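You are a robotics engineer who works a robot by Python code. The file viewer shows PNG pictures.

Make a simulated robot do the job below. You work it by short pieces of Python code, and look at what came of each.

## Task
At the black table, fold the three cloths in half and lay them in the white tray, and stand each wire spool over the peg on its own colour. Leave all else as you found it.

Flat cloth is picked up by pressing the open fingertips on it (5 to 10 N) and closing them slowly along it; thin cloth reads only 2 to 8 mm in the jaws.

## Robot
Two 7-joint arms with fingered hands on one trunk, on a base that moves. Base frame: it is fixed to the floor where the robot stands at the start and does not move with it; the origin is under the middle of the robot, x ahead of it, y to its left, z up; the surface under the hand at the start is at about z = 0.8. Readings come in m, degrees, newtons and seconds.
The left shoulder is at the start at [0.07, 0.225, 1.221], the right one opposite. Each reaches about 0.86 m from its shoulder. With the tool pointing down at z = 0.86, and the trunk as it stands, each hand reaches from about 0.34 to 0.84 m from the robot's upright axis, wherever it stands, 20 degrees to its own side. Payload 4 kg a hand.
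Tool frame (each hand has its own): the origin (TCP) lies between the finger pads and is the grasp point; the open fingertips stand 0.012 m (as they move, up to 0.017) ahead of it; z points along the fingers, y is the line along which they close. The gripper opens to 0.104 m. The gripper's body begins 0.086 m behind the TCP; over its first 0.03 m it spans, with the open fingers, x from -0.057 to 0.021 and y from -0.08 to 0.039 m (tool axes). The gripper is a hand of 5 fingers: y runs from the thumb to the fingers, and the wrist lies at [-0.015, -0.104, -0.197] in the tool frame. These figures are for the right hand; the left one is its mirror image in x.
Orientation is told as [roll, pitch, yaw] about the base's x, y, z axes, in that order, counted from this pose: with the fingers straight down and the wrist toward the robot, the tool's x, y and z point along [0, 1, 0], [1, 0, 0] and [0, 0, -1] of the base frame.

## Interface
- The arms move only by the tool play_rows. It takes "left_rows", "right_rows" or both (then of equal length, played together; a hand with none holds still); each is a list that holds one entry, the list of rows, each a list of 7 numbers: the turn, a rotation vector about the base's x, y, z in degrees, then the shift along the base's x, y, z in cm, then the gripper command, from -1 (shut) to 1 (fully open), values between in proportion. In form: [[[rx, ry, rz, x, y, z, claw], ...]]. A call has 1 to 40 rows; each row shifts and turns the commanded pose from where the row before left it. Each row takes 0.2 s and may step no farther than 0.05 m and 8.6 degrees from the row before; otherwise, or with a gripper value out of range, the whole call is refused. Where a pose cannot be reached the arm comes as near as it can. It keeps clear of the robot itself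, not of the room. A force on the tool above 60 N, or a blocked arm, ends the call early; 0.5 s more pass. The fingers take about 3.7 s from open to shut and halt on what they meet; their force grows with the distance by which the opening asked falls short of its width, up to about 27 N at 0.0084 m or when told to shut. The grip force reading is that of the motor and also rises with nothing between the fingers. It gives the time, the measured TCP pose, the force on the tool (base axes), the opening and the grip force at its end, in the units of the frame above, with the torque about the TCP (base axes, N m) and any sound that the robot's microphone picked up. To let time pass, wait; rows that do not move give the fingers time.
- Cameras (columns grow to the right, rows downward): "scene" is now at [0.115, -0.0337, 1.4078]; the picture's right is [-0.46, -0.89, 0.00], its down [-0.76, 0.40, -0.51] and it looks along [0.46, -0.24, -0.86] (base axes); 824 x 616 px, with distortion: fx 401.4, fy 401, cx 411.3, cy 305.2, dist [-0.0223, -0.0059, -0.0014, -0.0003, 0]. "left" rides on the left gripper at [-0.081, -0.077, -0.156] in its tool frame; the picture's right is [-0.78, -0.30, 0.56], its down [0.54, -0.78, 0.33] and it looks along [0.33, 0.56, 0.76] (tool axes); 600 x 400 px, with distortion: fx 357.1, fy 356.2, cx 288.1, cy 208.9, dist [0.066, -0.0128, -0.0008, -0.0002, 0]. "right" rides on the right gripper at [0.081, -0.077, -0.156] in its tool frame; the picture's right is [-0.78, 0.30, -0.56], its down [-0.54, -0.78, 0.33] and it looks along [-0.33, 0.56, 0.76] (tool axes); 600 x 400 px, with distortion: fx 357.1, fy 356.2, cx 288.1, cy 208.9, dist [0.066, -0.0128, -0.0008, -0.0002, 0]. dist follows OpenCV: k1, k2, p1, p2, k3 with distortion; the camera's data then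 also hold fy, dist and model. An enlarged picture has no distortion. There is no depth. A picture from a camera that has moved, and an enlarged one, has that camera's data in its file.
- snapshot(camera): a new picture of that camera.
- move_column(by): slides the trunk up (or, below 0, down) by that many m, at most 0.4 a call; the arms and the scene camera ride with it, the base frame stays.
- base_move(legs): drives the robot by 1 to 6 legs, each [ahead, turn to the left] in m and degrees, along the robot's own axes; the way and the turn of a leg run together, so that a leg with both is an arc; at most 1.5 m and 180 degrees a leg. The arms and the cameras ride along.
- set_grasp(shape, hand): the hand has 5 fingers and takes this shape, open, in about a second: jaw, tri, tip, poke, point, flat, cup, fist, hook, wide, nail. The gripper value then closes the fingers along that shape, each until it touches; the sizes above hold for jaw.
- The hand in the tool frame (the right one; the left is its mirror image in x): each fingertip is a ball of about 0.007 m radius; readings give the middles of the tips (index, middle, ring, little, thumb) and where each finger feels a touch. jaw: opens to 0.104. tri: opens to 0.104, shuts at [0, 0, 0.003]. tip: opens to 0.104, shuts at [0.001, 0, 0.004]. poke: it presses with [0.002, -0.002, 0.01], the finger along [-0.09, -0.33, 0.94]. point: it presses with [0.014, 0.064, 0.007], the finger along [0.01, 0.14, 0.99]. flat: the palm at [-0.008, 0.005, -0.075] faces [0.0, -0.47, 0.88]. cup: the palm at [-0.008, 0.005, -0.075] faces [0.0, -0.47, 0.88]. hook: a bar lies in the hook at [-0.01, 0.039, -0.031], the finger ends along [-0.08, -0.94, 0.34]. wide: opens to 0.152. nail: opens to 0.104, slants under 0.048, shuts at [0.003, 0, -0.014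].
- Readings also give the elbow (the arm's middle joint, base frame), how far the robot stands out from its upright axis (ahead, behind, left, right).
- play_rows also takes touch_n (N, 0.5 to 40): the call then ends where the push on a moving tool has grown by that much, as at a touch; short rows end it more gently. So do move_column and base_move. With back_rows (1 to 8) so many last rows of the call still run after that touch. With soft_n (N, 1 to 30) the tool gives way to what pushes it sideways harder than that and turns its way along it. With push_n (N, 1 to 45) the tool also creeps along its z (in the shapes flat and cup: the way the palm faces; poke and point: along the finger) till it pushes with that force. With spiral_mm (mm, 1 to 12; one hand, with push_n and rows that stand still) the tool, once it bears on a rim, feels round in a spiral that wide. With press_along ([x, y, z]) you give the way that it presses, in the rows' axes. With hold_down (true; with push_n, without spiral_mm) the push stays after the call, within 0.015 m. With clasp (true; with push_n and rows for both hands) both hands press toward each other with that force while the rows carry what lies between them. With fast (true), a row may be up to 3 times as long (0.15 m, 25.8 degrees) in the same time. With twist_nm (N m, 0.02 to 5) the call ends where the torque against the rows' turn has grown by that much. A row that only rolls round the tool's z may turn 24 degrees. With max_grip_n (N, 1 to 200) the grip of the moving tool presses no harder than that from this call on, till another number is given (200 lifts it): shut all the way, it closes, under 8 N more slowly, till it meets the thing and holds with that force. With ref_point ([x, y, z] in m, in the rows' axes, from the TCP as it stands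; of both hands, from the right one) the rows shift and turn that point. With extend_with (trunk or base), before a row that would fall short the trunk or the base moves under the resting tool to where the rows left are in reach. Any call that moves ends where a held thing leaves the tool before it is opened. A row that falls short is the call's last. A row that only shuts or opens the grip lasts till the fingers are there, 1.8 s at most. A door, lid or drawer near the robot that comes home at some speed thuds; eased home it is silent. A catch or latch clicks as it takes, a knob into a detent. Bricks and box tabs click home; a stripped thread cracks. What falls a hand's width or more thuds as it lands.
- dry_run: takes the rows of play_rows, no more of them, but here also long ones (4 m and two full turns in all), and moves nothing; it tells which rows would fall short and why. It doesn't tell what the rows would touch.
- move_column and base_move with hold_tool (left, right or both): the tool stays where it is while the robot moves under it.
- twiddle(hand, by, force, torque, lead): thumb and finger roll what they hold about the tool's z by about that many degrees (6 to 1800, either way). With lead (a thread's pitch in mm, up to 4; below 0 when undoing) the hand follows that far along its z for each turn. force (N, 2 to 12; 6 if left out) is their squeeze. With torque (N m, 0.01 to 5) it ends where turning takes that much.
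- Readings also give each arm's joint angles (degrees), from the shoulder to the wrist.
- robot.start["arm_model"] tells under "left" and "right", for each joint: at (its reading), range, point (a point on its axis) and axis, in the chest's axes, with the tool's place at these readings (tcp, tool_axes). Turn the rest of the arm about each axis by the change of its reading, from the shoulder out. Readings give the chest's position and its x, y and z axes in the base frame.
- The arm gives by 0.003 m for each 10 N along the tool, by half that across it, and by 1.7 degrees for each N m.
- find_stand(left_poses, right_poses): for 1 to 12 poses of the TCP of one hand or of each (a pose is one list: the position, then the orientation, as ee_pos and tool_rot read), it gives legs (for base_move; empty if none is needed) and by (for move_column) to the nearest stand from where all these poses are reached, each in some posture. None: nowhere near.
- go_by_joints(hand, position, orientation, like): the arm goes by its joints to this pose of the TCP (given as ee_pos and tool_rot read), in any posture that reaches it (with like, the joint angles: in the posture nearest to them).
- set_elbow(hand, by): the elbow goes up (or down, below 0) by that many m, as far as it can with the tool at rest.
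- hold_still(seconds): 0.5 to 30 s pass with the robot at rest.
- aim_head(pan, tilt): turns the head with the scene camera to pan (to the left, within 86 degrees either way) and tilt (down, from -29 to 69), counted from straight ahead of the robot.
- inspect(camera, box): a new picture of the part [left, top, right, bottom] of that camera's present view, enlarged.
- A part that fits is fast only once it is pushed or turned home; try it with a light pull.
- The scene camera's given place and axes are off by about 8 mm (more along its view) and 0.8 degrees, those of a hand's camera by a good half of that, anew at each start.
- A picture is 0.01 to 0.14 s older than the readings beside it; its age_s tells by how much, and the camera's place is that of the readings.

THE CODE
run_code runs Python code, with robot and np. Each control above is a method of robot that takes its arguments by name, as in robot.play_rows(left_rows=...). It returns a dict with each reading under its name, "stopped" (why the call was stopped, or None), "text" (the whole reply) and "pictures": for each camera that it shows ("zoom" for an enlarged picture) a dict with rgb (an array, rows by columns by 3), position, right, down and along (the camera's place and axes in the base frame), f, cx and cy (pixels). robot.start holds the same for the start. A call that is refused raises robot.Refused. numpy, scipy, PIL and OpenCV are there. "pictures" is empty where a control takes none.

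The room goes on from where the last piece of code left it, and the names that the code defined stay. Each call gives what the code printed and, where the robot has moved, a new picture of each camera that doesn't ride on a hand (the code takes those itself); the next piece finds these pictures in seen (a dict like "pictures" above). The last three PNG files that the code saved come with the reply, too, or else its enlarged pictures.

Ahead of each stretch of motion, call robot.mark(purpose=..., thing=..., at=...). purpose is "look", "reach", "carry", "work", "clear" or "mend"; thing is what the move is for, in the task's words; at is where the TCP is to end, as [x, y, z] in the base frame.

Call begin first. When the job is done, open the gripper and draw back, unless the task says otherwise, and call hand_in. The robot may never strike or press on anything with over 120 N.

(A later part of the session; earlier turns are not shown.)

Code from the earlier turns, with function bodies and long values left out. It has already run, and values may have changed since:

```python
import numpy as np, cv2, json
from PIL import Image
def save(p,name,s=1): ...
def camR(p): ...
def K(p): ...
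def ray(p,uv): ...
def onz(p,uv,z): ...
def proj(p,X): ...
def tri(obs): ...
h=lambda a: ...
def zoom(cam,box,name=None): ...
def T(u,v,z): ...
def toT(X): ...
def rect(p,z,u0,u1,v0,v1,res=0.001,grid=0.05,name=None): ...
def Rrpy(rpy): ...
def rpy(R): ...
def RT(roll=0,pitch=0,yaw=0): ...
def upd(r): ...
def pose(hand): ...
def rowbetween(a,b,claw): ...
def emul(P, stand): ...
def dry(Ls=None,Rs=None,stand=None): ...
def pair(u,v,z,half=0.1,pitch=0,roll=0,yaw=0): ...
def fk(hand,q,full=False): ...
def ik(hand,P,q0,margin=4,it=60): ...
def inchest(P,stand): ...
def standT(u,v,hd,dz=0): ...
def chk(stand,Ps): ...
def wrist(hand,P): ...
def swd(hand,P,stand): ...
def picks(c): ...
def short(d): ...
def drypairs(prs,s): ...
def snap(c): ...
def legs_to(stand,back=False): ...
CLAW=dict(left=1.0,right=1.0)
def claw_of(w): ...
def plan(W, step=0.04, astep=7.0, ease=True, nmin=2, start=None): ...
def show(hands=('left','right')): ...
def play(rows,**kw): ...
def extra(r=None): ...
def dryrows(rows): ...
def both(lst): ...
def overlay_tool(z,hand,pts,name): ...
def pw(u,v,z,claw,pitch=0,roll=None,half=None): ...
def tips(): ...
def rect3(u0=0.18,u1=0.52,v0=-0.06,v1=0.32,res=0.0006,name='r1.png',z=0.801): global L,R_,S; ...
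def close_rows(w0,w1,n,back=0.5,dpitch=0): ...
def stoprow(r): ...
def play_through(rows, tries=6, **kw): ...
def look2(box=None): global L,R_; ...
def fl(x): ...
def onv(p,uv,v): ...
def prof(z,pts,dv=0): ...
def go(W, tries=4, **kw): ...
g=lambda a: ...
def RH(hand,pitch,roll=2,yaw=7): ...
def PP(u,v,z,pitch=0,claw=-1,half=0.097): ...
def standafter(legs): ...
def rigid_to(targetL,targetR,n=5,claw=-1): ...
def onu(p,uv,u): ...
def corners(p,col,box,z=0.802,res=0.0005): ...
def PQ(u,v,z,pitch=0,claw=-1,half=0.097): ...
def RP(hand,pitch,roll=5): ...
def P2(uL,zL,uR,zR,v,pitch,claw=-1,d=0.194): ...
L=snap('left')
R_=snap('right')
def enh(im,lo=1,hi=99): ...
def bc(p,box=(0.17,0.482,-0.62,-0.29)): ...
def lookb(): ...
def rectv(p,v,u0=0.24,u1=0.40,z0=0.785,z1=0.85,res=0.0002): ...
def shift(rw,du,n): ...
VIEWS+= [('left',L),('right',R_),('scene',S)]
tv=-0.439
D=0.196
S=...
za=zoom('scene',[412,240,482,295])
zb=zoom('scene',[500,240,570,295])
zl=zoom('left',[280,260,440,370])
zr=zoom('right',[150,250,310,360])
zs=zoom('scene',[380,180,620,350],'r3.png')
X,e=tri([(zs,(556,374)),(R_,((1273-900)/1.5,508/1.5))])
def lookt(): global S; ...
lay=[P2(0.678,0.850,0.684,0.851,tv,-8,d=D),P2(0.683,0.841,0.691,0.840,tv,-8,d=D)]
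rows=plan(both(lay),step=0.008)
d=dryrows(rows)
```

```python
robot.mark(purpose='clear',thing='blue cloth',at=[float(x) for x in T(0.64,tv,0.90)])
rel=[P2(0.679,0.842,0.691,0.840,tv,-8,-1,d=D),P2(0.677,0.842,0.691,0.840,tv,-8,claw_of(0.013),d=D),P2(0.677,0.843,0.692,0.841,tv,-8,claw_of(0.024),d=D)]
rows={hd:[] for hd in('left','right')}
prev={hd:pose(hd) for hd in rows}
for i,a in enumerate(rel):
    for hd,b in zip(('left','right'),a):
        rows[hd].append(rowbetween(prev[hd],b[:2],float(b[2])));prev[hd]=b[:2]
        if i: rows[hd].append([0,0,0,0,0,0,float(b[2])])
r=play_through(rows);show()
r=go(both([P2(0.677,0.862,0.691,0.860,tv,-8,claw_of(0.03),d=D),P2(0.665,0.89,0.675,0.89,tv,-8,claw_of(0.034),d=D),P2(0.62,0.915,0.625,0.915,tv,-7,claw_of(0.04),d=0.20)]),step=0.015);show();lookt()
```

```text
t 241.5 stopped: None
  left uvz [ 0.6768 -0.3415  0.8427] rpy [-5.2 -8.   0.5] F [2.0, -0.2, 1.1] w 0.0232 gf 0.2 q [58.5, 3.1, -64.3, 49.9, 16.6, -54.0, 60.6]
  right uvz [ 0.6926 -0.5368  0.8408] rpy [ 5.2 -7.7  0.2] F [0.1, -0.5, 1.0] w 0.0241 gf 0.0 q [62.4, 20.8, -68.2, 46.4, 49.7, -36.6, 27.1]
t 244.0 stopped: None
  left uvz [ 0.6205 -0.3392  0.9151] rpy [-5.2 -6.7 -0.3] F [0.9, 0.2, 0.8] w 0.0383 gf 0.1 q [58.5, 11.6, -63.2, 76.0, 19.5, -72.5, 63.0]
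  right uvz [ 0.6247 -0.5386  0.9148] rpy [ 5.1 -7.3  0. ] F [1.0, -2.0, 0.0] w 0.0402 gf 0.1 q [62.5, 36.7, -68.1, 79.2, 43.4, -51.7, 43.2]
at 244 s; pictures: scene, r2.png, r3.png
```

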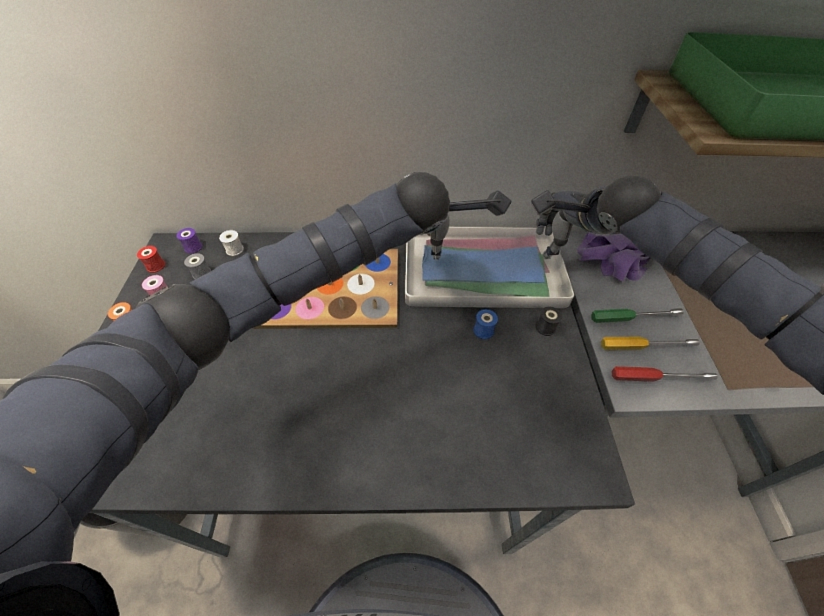

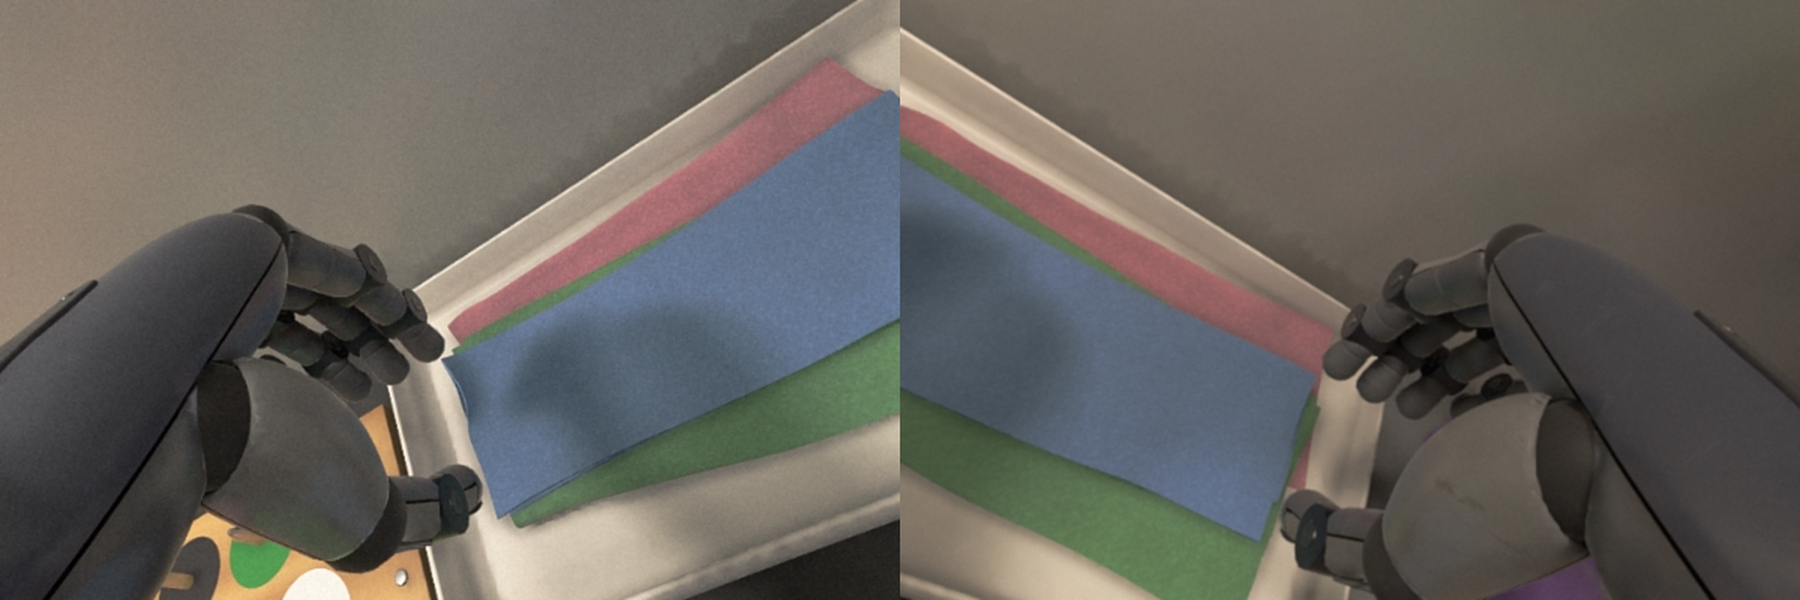

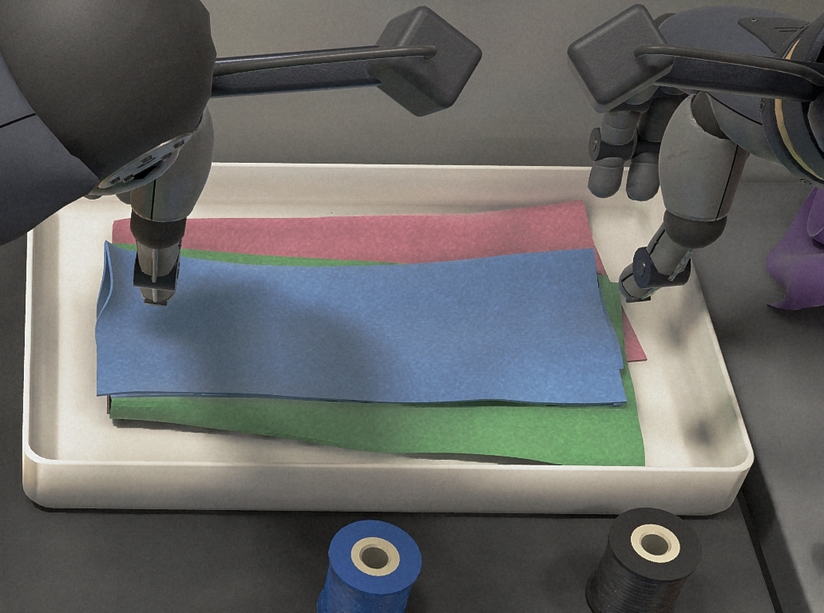

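```python
VIEWS+= [('left',L),('right',R_),('scene',S)]
zs=zoom('scene',[400,205,590,315])
for nm,obs in dict(NL=[(zs,(97,395)),(L,(497/1.5,518/1.5))],FL=[(zs,(105,241)),(L,(442/1.5,358/1.5))],FR=[(zs,(594,248)),(R_,((1318-900)/1.5,376/1.5))],NR=[(zs,(626,404)),(R_,((1259-900)/1.5,542/1.5))],step=[(zs,(622,368)),(R_,((1277-900)/1.5,501/1.5))]).items():
    X,e=tri(obs);print(nm,toT(X),np.round(e,4))
za=zoom('scene',[412,235,462,295]);zb=zoom('scene',[515,235,565,295])
Image.fromarray(np.hstack([enh(za['rgb']),enh(zb['rgb'])])).save('r1.png')
zl=zoom('left',[260,220,400,360]);zr=zoom('right',[180,230,320,370])
Image.fromarray(np.hstack([enh(zl['rgb']),enh(zr['rgb'])])).resize((1800,594),Image.LANCZOS).save('r2.png')
rect3(0.54,0.78,-0.62,-0.27,res=0.0006,name='r3.png',z=0.822)
```

```text
NL [ 0.6089 -0.3165  0.8203] [0.0022 0.0022]
FL [ 0.6921 -0.3219  0.839 ] [0.0023 0.0023]
FR [ 0.7058 -0.567   0.8186] [0.0005 0.0005]
NR [ 0.6098 -0.5658  0.811 ] [0.0011 0.0011]
step [ 0.6303 -0.5674  0.8134] [0.001 0.001]
at 244 s; pictures: r1.png, r2.png, r3.png
```

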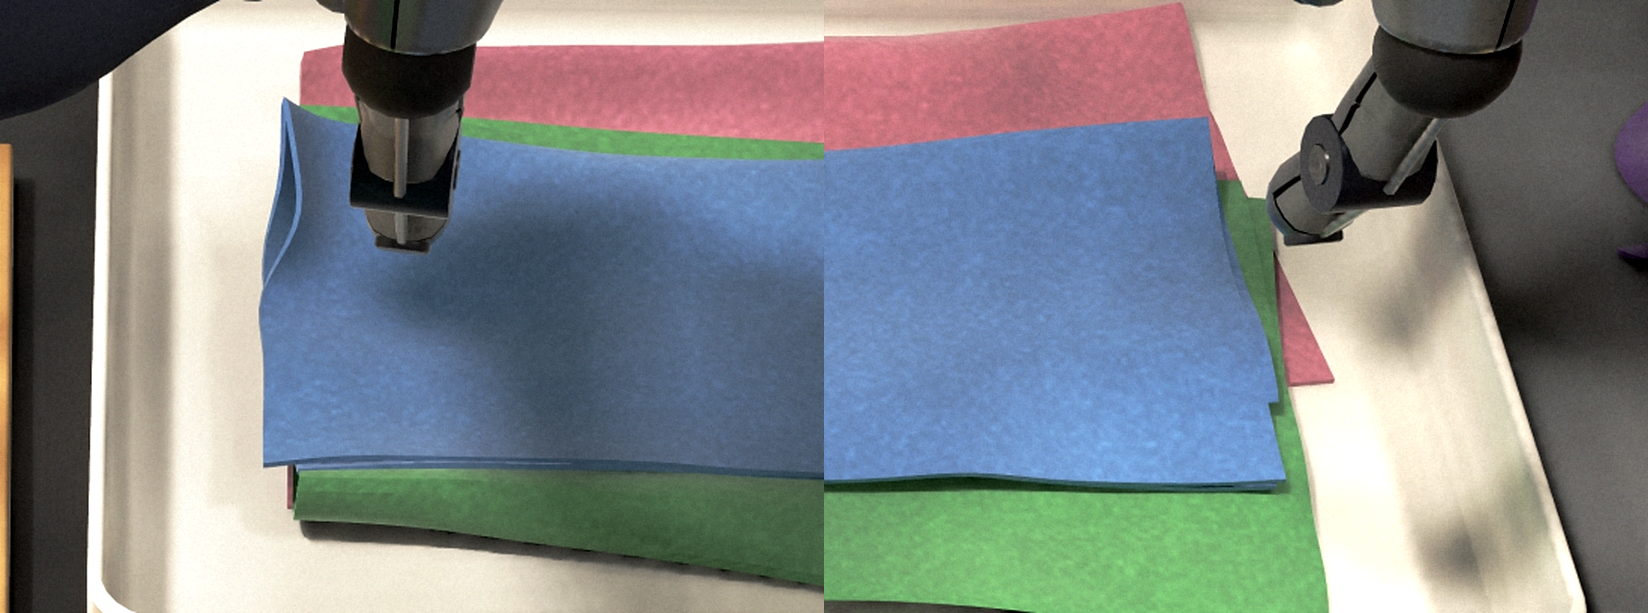

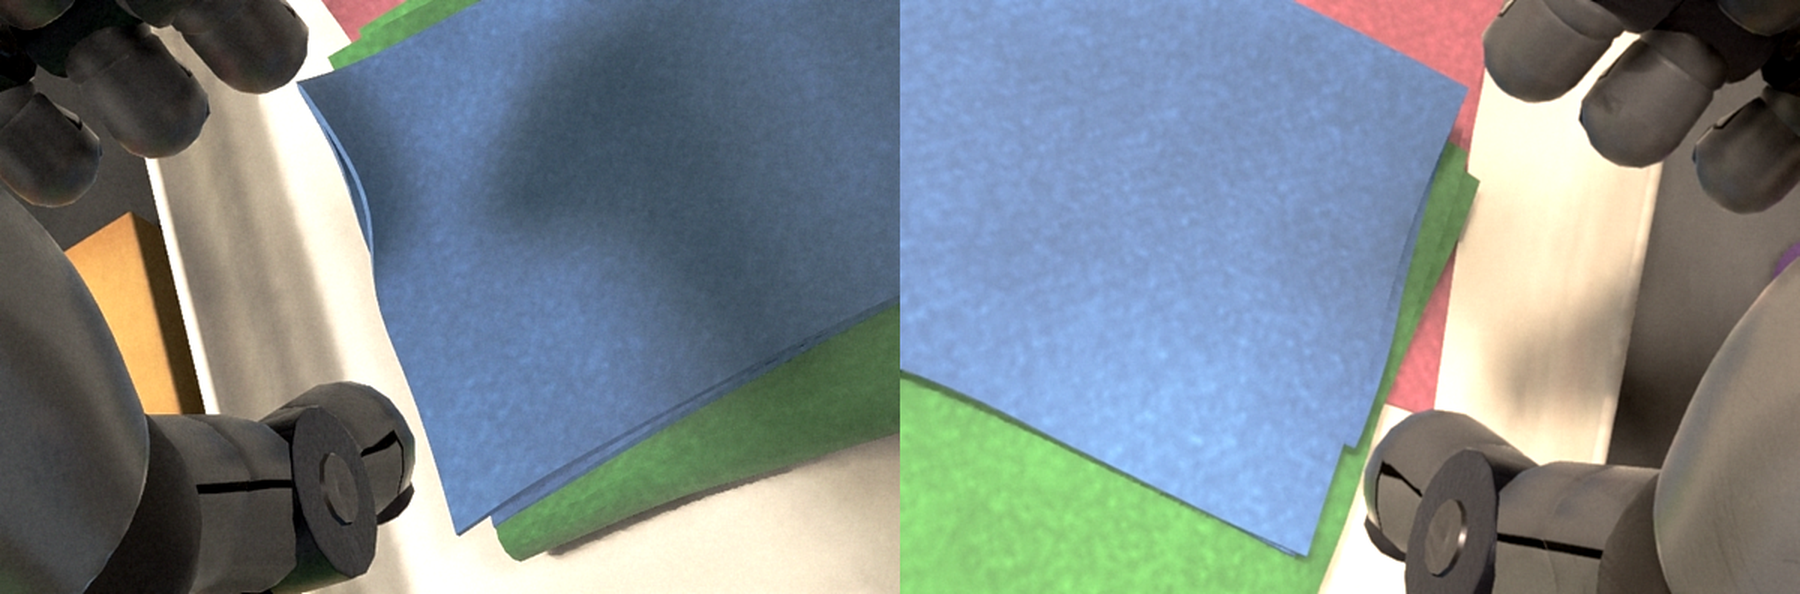

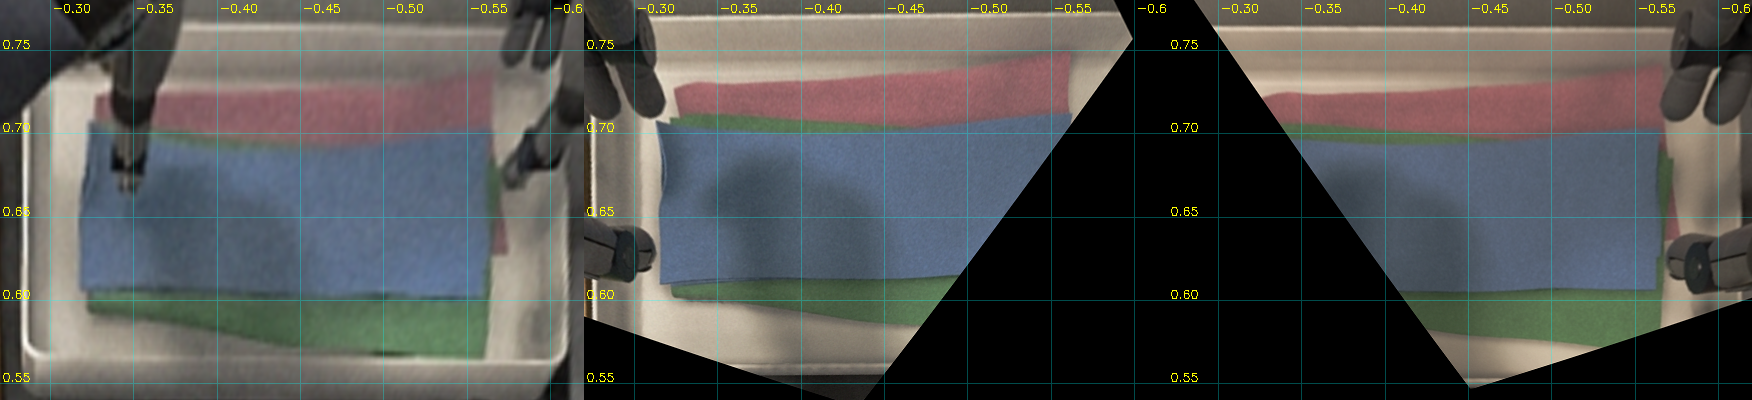

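```python
robot.mark(purpose='mend',thing='blue cloth',at=[float(x) for x in T(0.64,-0.441,0.826)])
c40=claw_of(0.04);tv=-0.441
def P3(uL,zL,uR,zR,pL,pR,claw,v=None,half=0.098):
    v=tv if v is None else v
    return (T(uL,v+half,zL),RT(-5,pL,0),claw),(T(uR,v-half,zR),RT(5,pR,0),claw)
W=both([P3(0.636,0.87,0.636,0.87,-4,-4,c40),P3(0.641,0.84,0.641,0.838,-3,-3.5,c40)])
rows=plan(W,step=0.02);d=dryrows(rows);print(d)
r=play(rows);show();tips()
def lookq(z=0.816):
    rect3(0.54,0.78,-0.62,-0.27,res=0.0006,name='r1.png',z=z)
    zl=zoom('left',[230,170,470,400]);zr=zoom('right',[130,170,370,400])
    Image.fromarray(np.hstack([enh(zl['rgb']),enh(zr['rgb'])])).resize((1800,594),Image.LANCZOS).save('r2.png')
    zoom('scene',[400,205,590,315],'r3.png')
lookq()
```

```text
{'every row is in reach': ''}
t 245.7 stopped: None
  left uvz [ 0.6404 -0.3428  0.84  ] rpy [-4.6 -3.3  0. ] F [-1.1, -0.9, 0.0] w 0.0383 gf 0.0 q [57.2, 6.1, -65.4, 58.7, 20.3, -61.4, 61.0]
  right uvz [ 0.6412 -0.5391  0.8381] rpy [ 4.9 -3.3 -0.1] F [1.1, -0.5, -0.5] w 0.0402 gf 0.0 q [60.3, 29.2, -70.7, 62.9, 46.8, -44.5, 36.7]
left [0.13, -0.13, 0.47]
[[ 0.6675 -0.3502  0.8378]
 [ 0.6675 -0.3326  0.8367]
 [ 0.6679 -0.3146  0.8393]
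 [ 0.6685 -0.2998  0.8501]
 [ 0.6137 -0.3424  0.8355]]
right [0.26, -0.12, 0.04]
[[ 0.6688 -0.5337  0.8363]
 [ 0.6677 -0.5502  0.8343]
 [ 0.6697 -0.5671  0.8372]
 [ 0.6691 -0.5831  0.8474]
 [ 0.6137 -0.5391  0.8329]]
at 246 s; pictures: scene, r1.png, r2.png, r3.png
```

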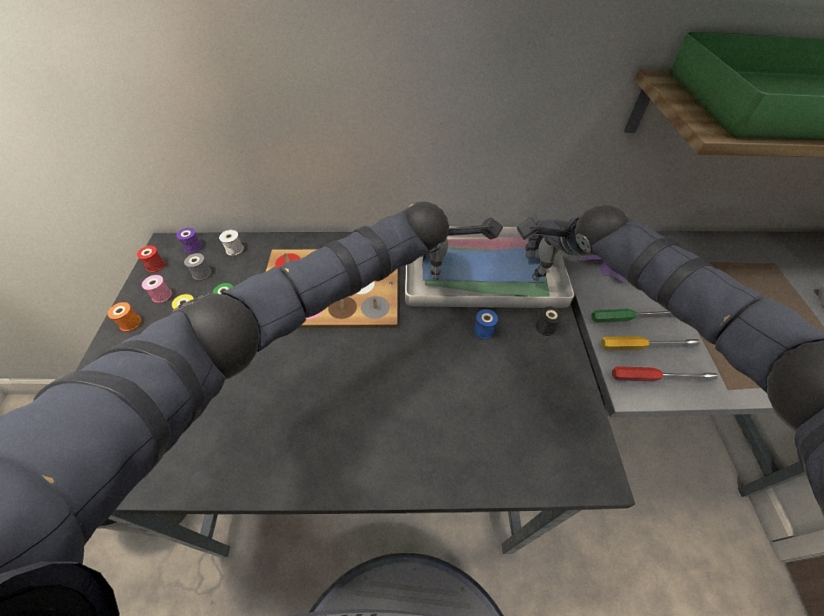

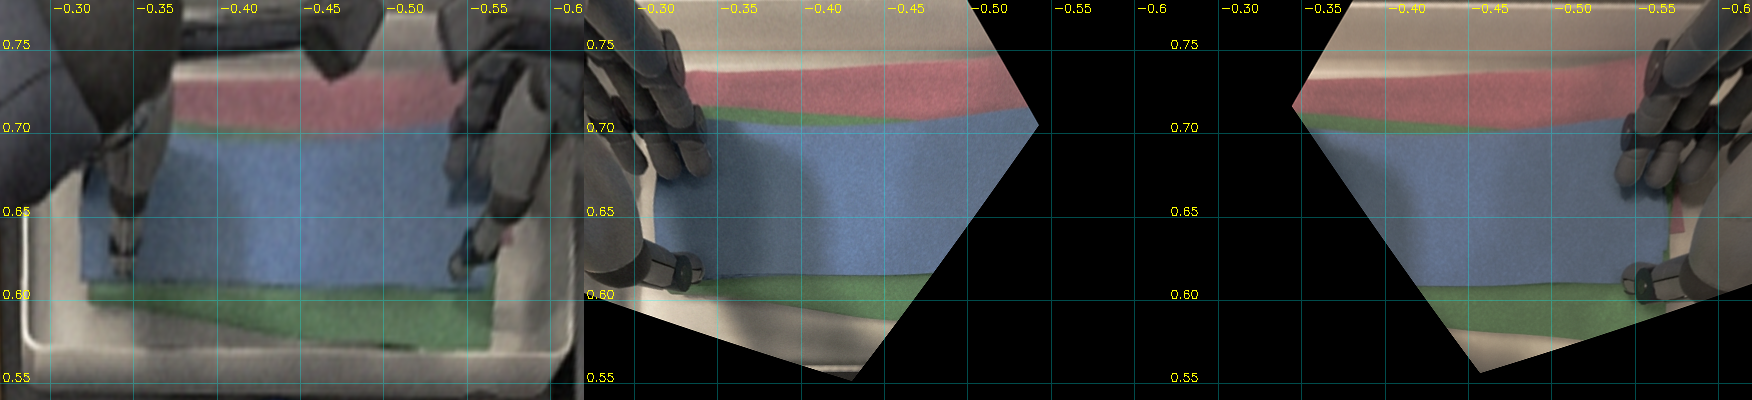

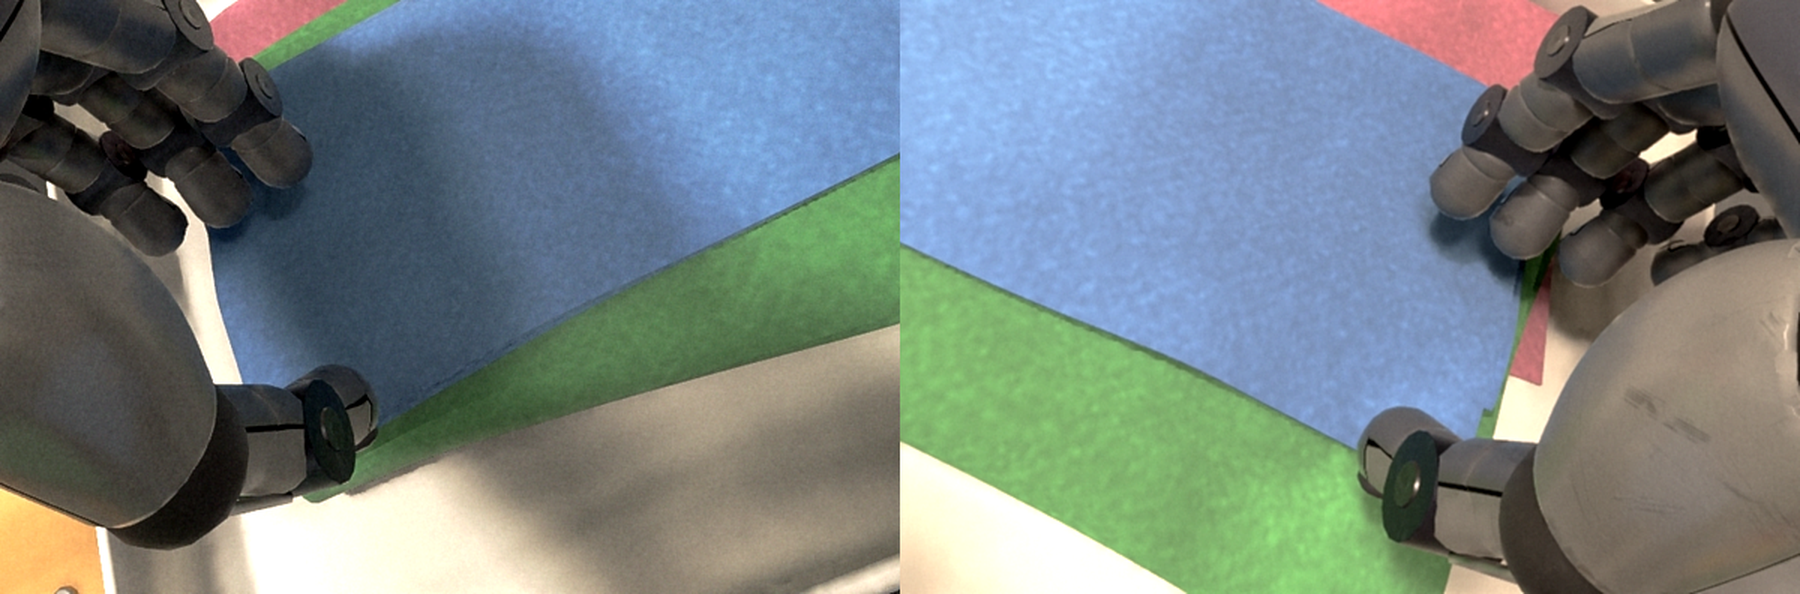

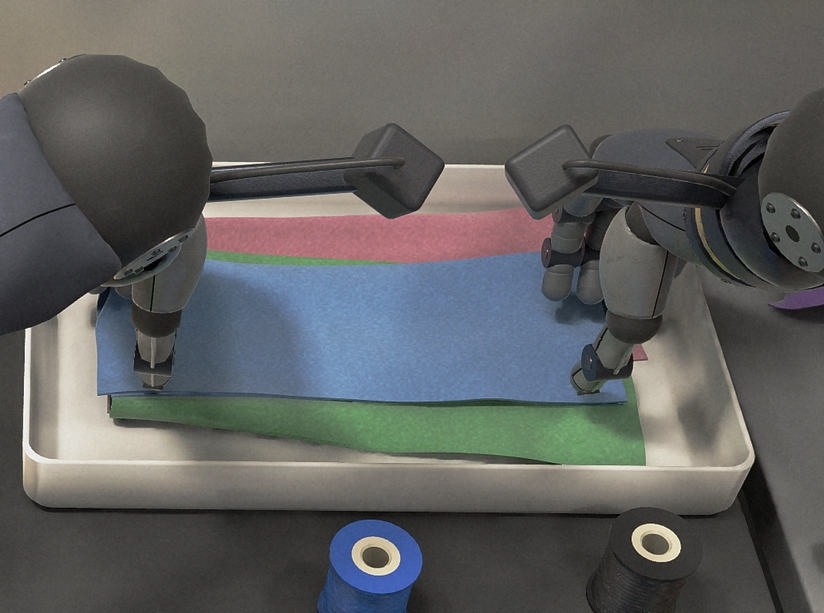

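```python
r=go(both([P3(0.642,0.831,0.642,0.830,-3,-3.5,c40)]),step=0.006);show()
rw=[[0,0,0,0,0,0,c40]]*5
r=play_through(dict(left=rw,right=rw),push_n=5.5);show();tips()
rw=close_rows(0.04,0.019,7,back=0.45,dpitch=0)
r=play_through(dict(left=rw,right=rw),push_n=5.5);show();tips()
lookq()
```

```text
t 246.9 stopped: None
  left uvz [ 0.6427 -0.343   0.8313] rpy [-5.1 -2.8  0.1] F [-1.0, -1.1, -0.1] w 0.0383 gf 0.1 q [56.9, 5.4, -65.1, 56.4, 20.7, -59.7, 60.4]
  right uvz [ 0.6418 -0.5397  0.8305] rpy [ 4.9 -3.3 -0.1] F [0.1, 0.0, 1.1] w 0.0402 gf 0.1 q [59.8, 28.7, -70.7, 61.7, 46.6, -43.5, 36.3]
t 248.4 stopped: None
  left uvz [ 0.6425 -0.3441  0.8237] rpy [-5.1 -2.9 -0. ] F [-0.1, -1.1, 1.8] w 0.0395 gf 0.1 q [56.4, 4.8, -65.3, 55.1, 20.2, -58.6, 60.5]
  right uvz [ 0.642  -0.5382  0.8248] rpy [ 4.9 -3.3 -0.1] F [-0.1, -2.1, 2.8] w 0.0402 gf 0.0 q [59.4, 28.1, -70.8, 60.8, 46.4, -42.8, 36.2]
left [0.28, 0.01, 0.49]
[[ 0.6697 -0.3514  0.8214]
 [ 0.6696 -0.3339  0.8201]
 [ 0.67   -0.3159  0.8226]
 [ 0.6708 -0.301   0.8332]
 [ 0.6158 -0.3436  0.8203]]
right [0.36, 0.1, 0.2]
[[ 0.6696 -0.5328  0.823 ]
 [ 0.6685 -0.5493  0.821 ]
 [ 0.6705 -0.5662  0.8239]
 [ 0.6699 -0.5822  0.8341]
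 [ 0.6145 -0.5382  0.8196]]
t 250.3 stopped: None
  left uvz [ 0.6344 -0.3438  0.822 ] rpy [-5.1 -3.1  0.1] F [1.1, 0.0, 6.5] w 0.0164 gf 2.9 q [55.4, 5.7, -65.4, 57.6, 19.1, -59.5, 61.8]
  right uvz [ 0.6338 -0.5378  0.8226] rpy [ 4.9 -3.5 -0.1] F [1.3, -0.4, 4.3] w 0.0144 gf 1.5 q [58.4, 29.3, -70.6, 63.3, 44.7, -43.1, 38.0]
left [0.11, -0.06, 0.24]
[[ 0.6472 -0.3505  0.8191]
 [ 0.6502 -0.3326  0.8186]
 [ 0.6449 -0.3155  0.8197]
 [ 0.6469 -0.3002  0.8303]
 [ 0.6253 -0.3456  0.82  ]]
right [0.32, 0.0, 0.07]
[[ 0.6492 -0.5315  0.8199]
 [ 0.6492 -0.5483  0.8194]
 [ 0.645  -0.566   0.8207]
 [ 0.6469 -0.5818  0.8312]
 [ 0.624  -0.5371  0.8203]]
at 250 s; pictures: scene, r1.png, r2.png, r3.png
```

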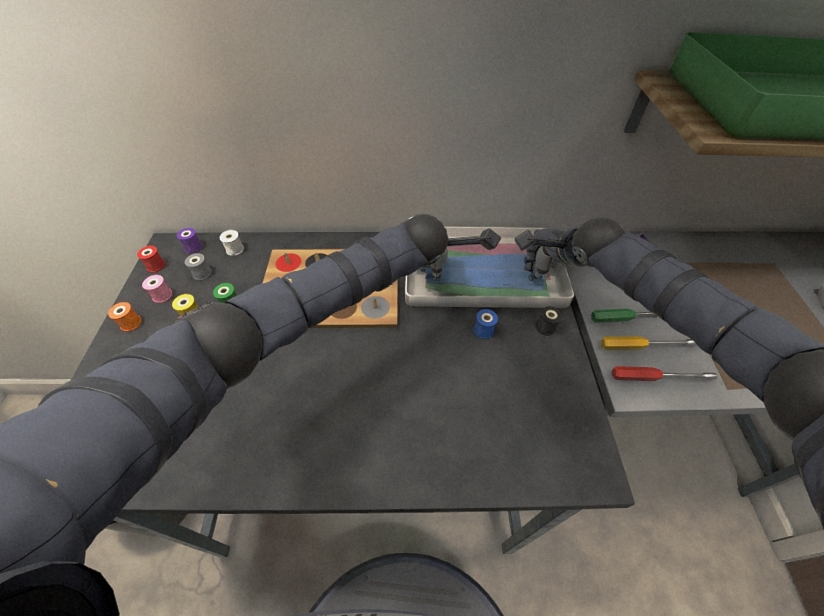

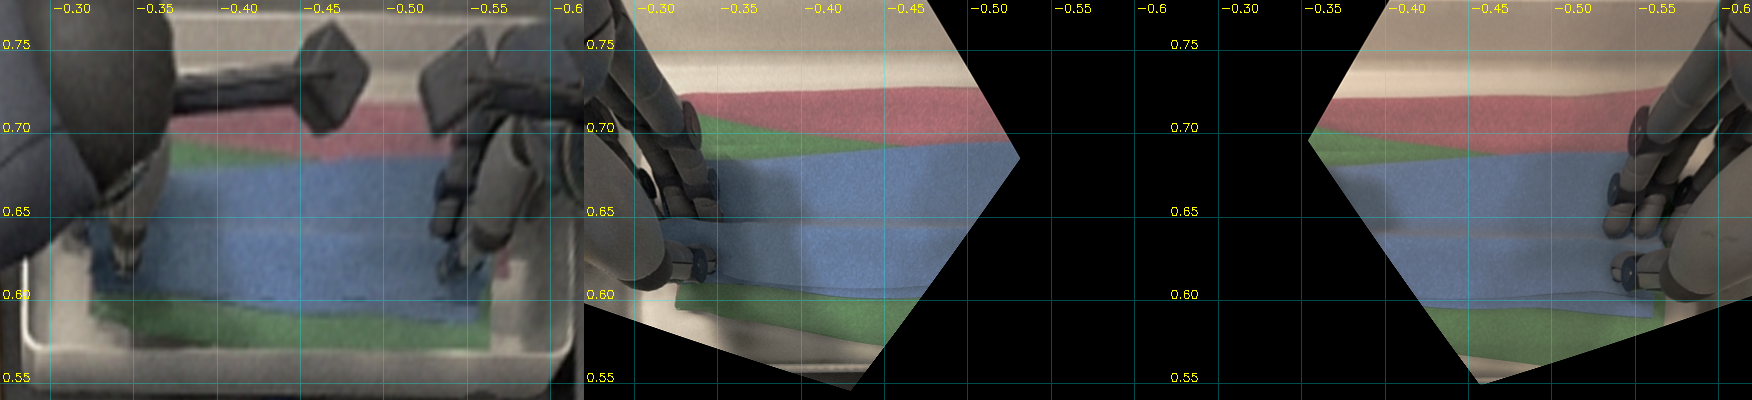

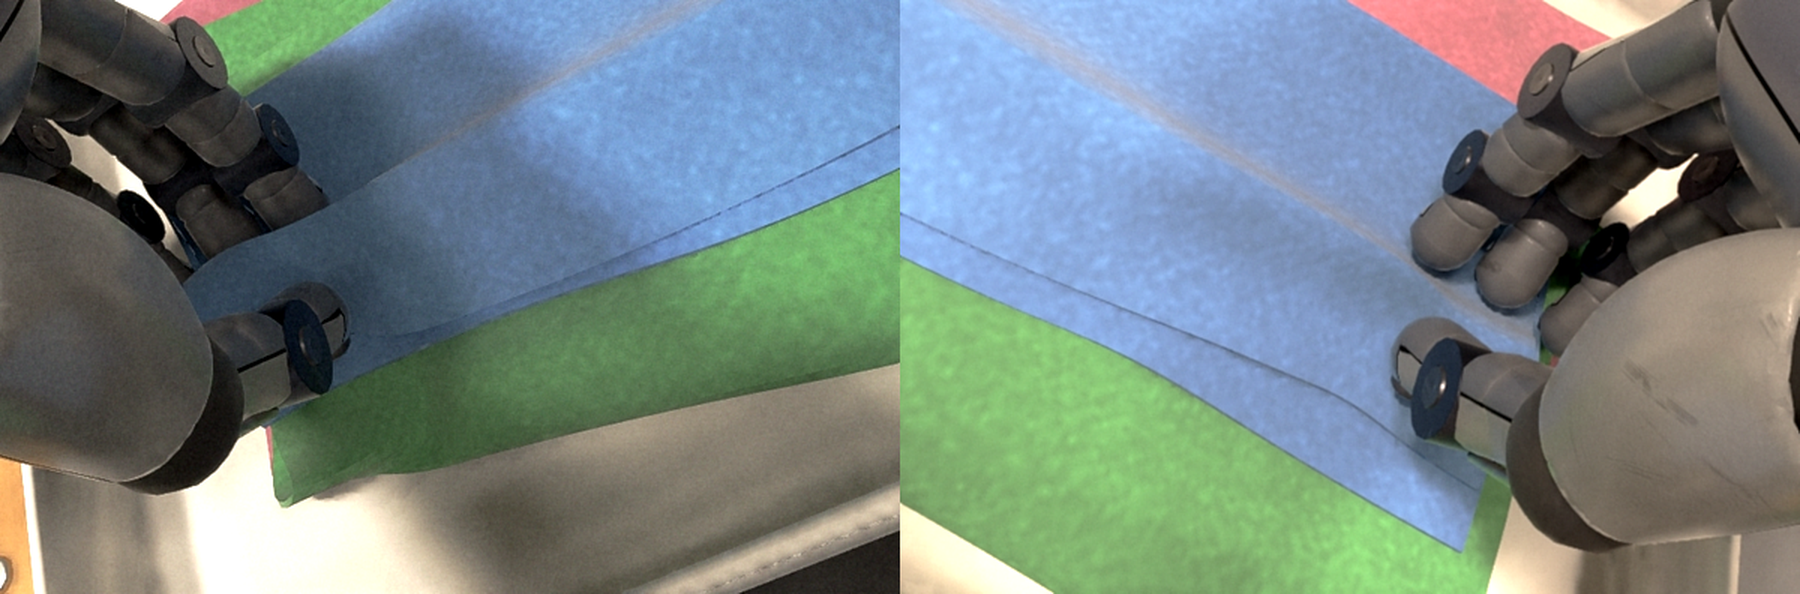

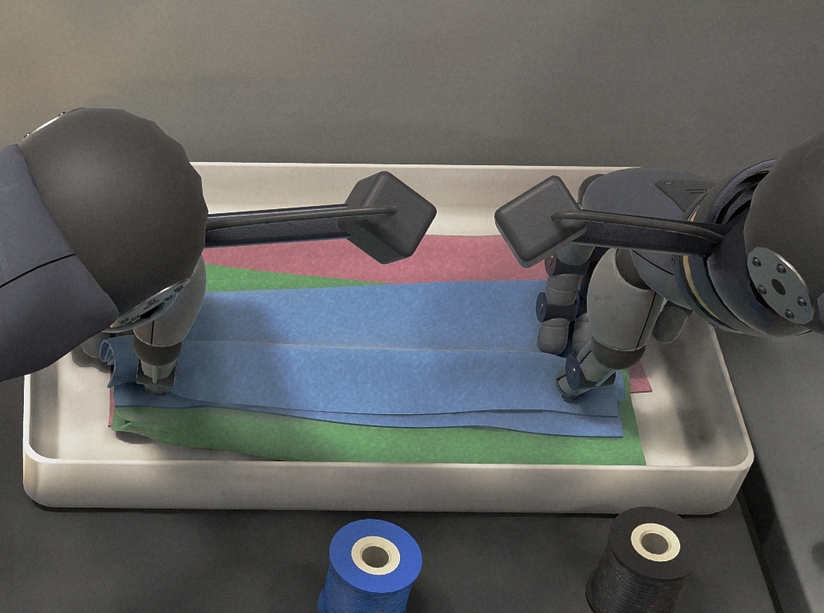

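```python
za=zoom('scene',[412,262,462,300]);zb=zoom('scene',[515,262,565,300])
Image.fromarray(np.hstack([enh(za['rgb']),enh(zb['rgb'])])).save('r1.png')
zl=zoom('left',[255,230,345,330]);zr=zoom('right',[255,230,345,330])
Image.fromarray(np.hstack([enh(zl['rgb']),enh(zr['rgb'])])).resize((1800,594),Image.LANCZOS).save('r2.png')
```

```text
at 250 s; pictures: r1.png, r2.png
```

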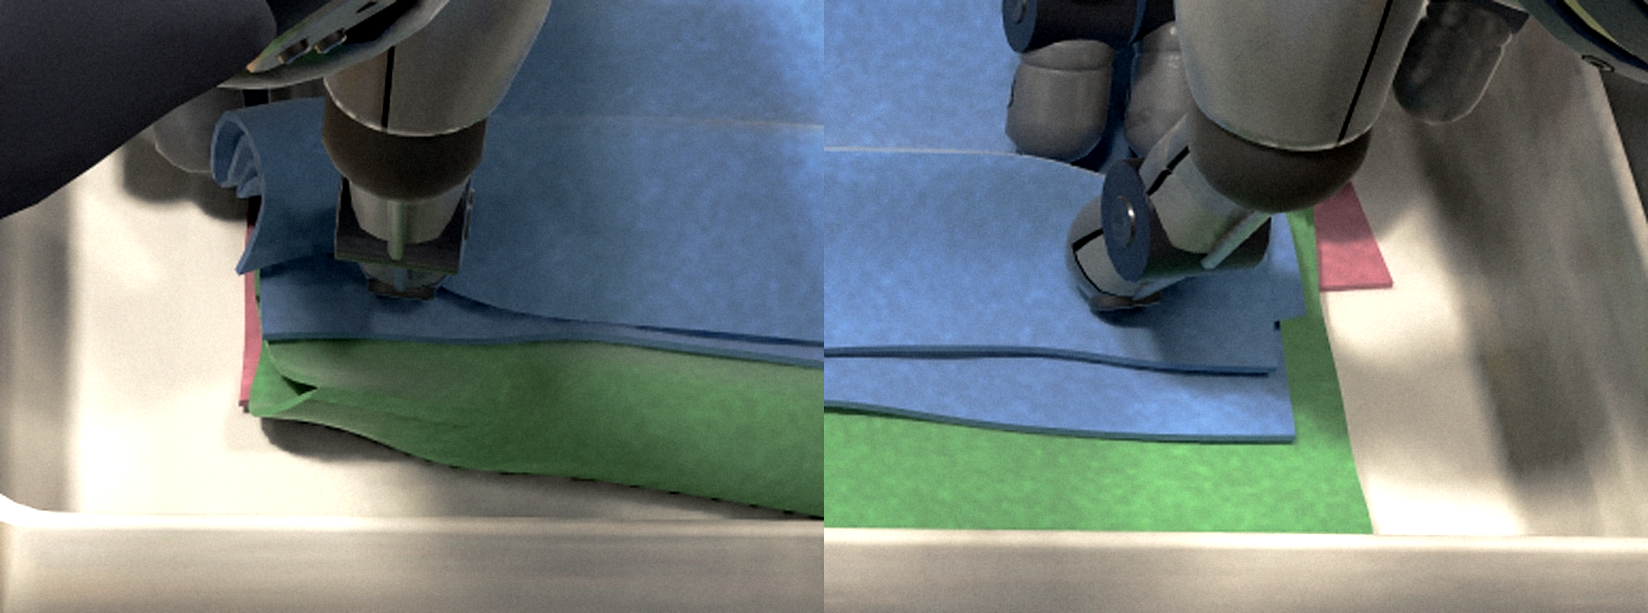

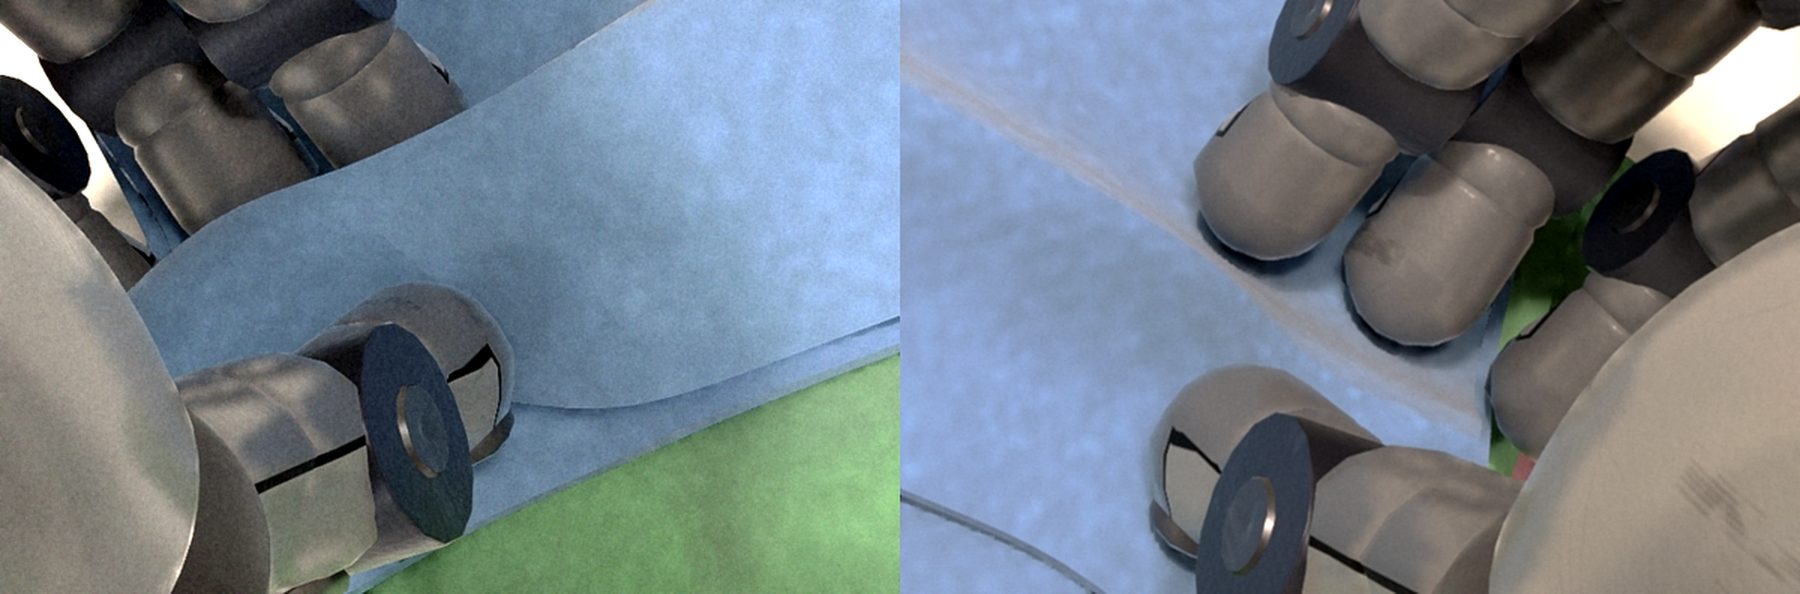

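```python
cw=CLAW['left']
lw=[[0,0,0,0,0,0.15,cw]]+close_rows(0.019,0.0,6,back=-0.12)+[[0,0,0,0,0,0,-1]]*2
for a in lw[1:4]: a[5]=0.05
rw=[[0,0,0,0,0,0.4,cw],[0,0,0,0,0,0.5,cw],[0,0,0,0,0,0.3,claw_of(0.027)],[0,0,0,0,0,0,claw_of(0.034)],[0,0,0,0,0,0,c40]]+[[0,0,0,0,0,0,c40]]*4
r=play_through(dict(left=lw,right=rw),max_grip_n=18);show();tips()
lookq()
```

```text
t 253.6 stopped: None
  left uvz [ 0.6356 -0.343   0.8231] rpy [-5.1 -2.9 -0. ] F [-0.8, 0.2, 3.9] w 0.0065 gf 18.3 q [55.6, 5.8, -65.2, 57.5, 19.5, -59.7, 61.3]
  right uvz [ 0.6327 -0.5381  0.8319] rpy [ 4.9 -3.3 -0.1] F [-0.6, -0.6, -1.0] w 0.0397 gf 0.0 q [58.9, 30.0, -70.3, 64.9, 45.0, -44.6, 38.1]
left [0.13, 0.08, 0.16]
[[ 0.6464 -0.3495  0.8198]
 [ 0.6461 -0.3318  0.8189]
 [ 0.6421 -0.315   0.8199]
 [ 0.6429 -0.2996  0.8316]
 [ 0.6279 -0.3457  0.8203]]
right [0.37, -0.16, -0.02]
[[ 0.6603 -0.5309  0.8303]
 [ 0.6594 -0.5484  0.8283]
 [ 0.6609 -0.5653  0.8309]
 [ 0.661  -0.582   0.842 ]
 [ 0.6043 -0.5382  0.8275]]
at 254 s; pictures: scene, r1.png, r2.png, r3.png
```

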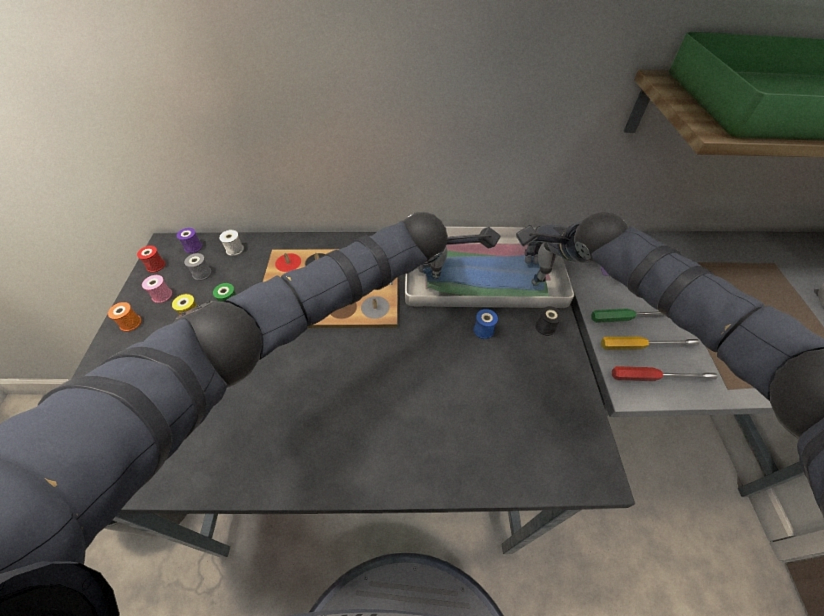

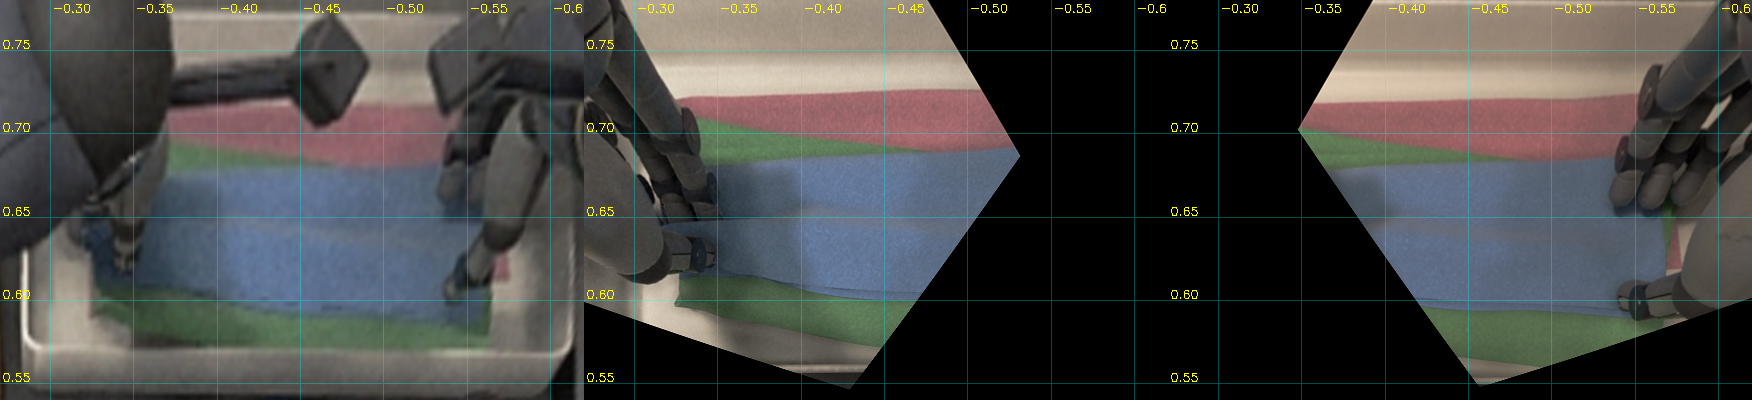

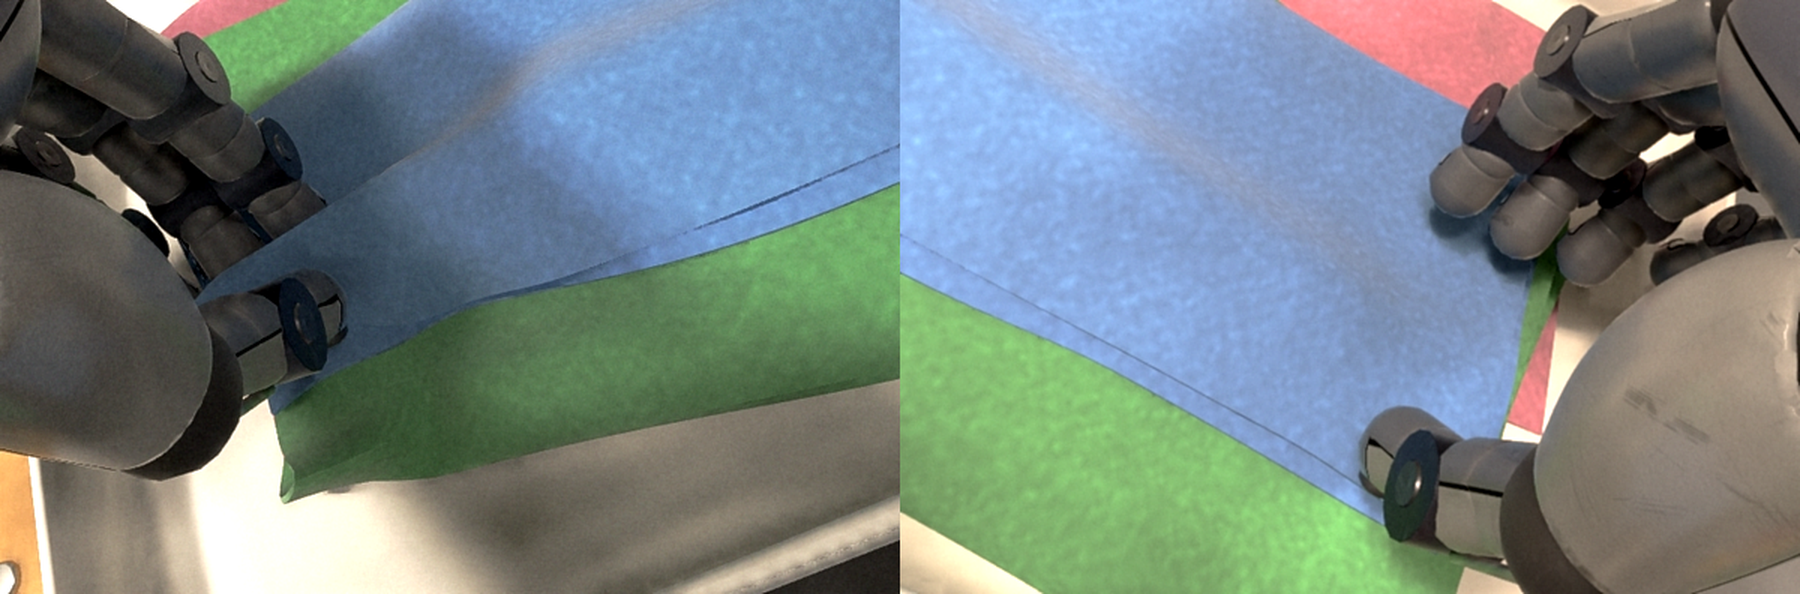

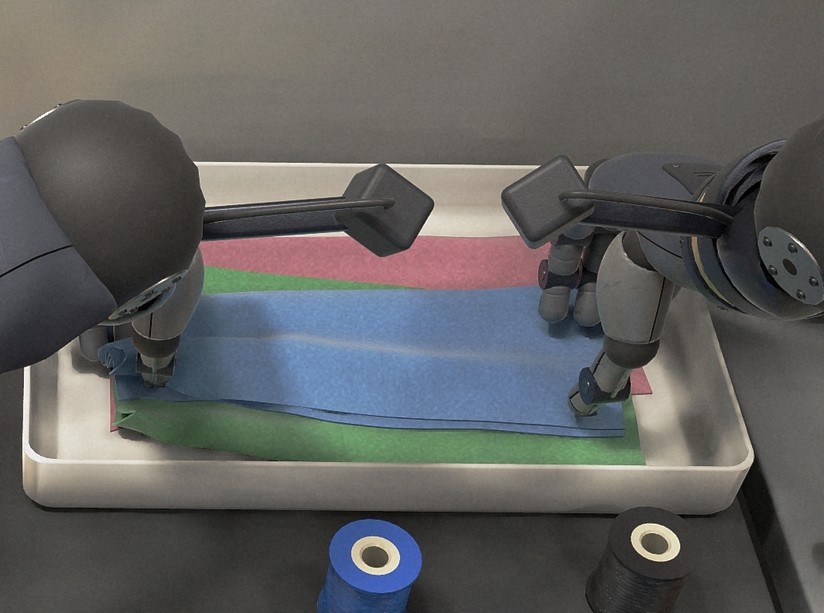

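```python
lw=[[0,0,0,0,0,0.5,-1],[0,0,0,0,0,0.7,-1],[0,0,0,0,0,0.6,-1]]
r=play(dict(left=lw));show()
lookq()
za=zoom('scene',[408,252,468,300]);zb=zoom('scene',[505,252,565,300])
Image.fromarray(np.hstack([enh(za['rgb']),enh(zb['rgb'])])).save('r1.png')
```

```text
t 254.8 stopped: None
  left uvz [ 0.6364 -0.3438  0.8392] rpy [-5.1 -2.8 -0. ] F [-0.4, -0.3, 0.5] w 0.0044 gf 17.6 q [56.4, 6.3, -64.5, 59.7, 20.2, -62.0, 60.7]
  right uvz [ 0.6332 -0.538   0.8315] rpy [ 4.9 -3.3 -0.1] F [0.2, -1.1, -1.2] w 0.0397 gf 0.1 q [58.9, 30.0, -70.3, 65.0, 45.0, -44.6, 38.1]
at 255 s; pictures: scene, r2.png, r3.png, r1.png
```

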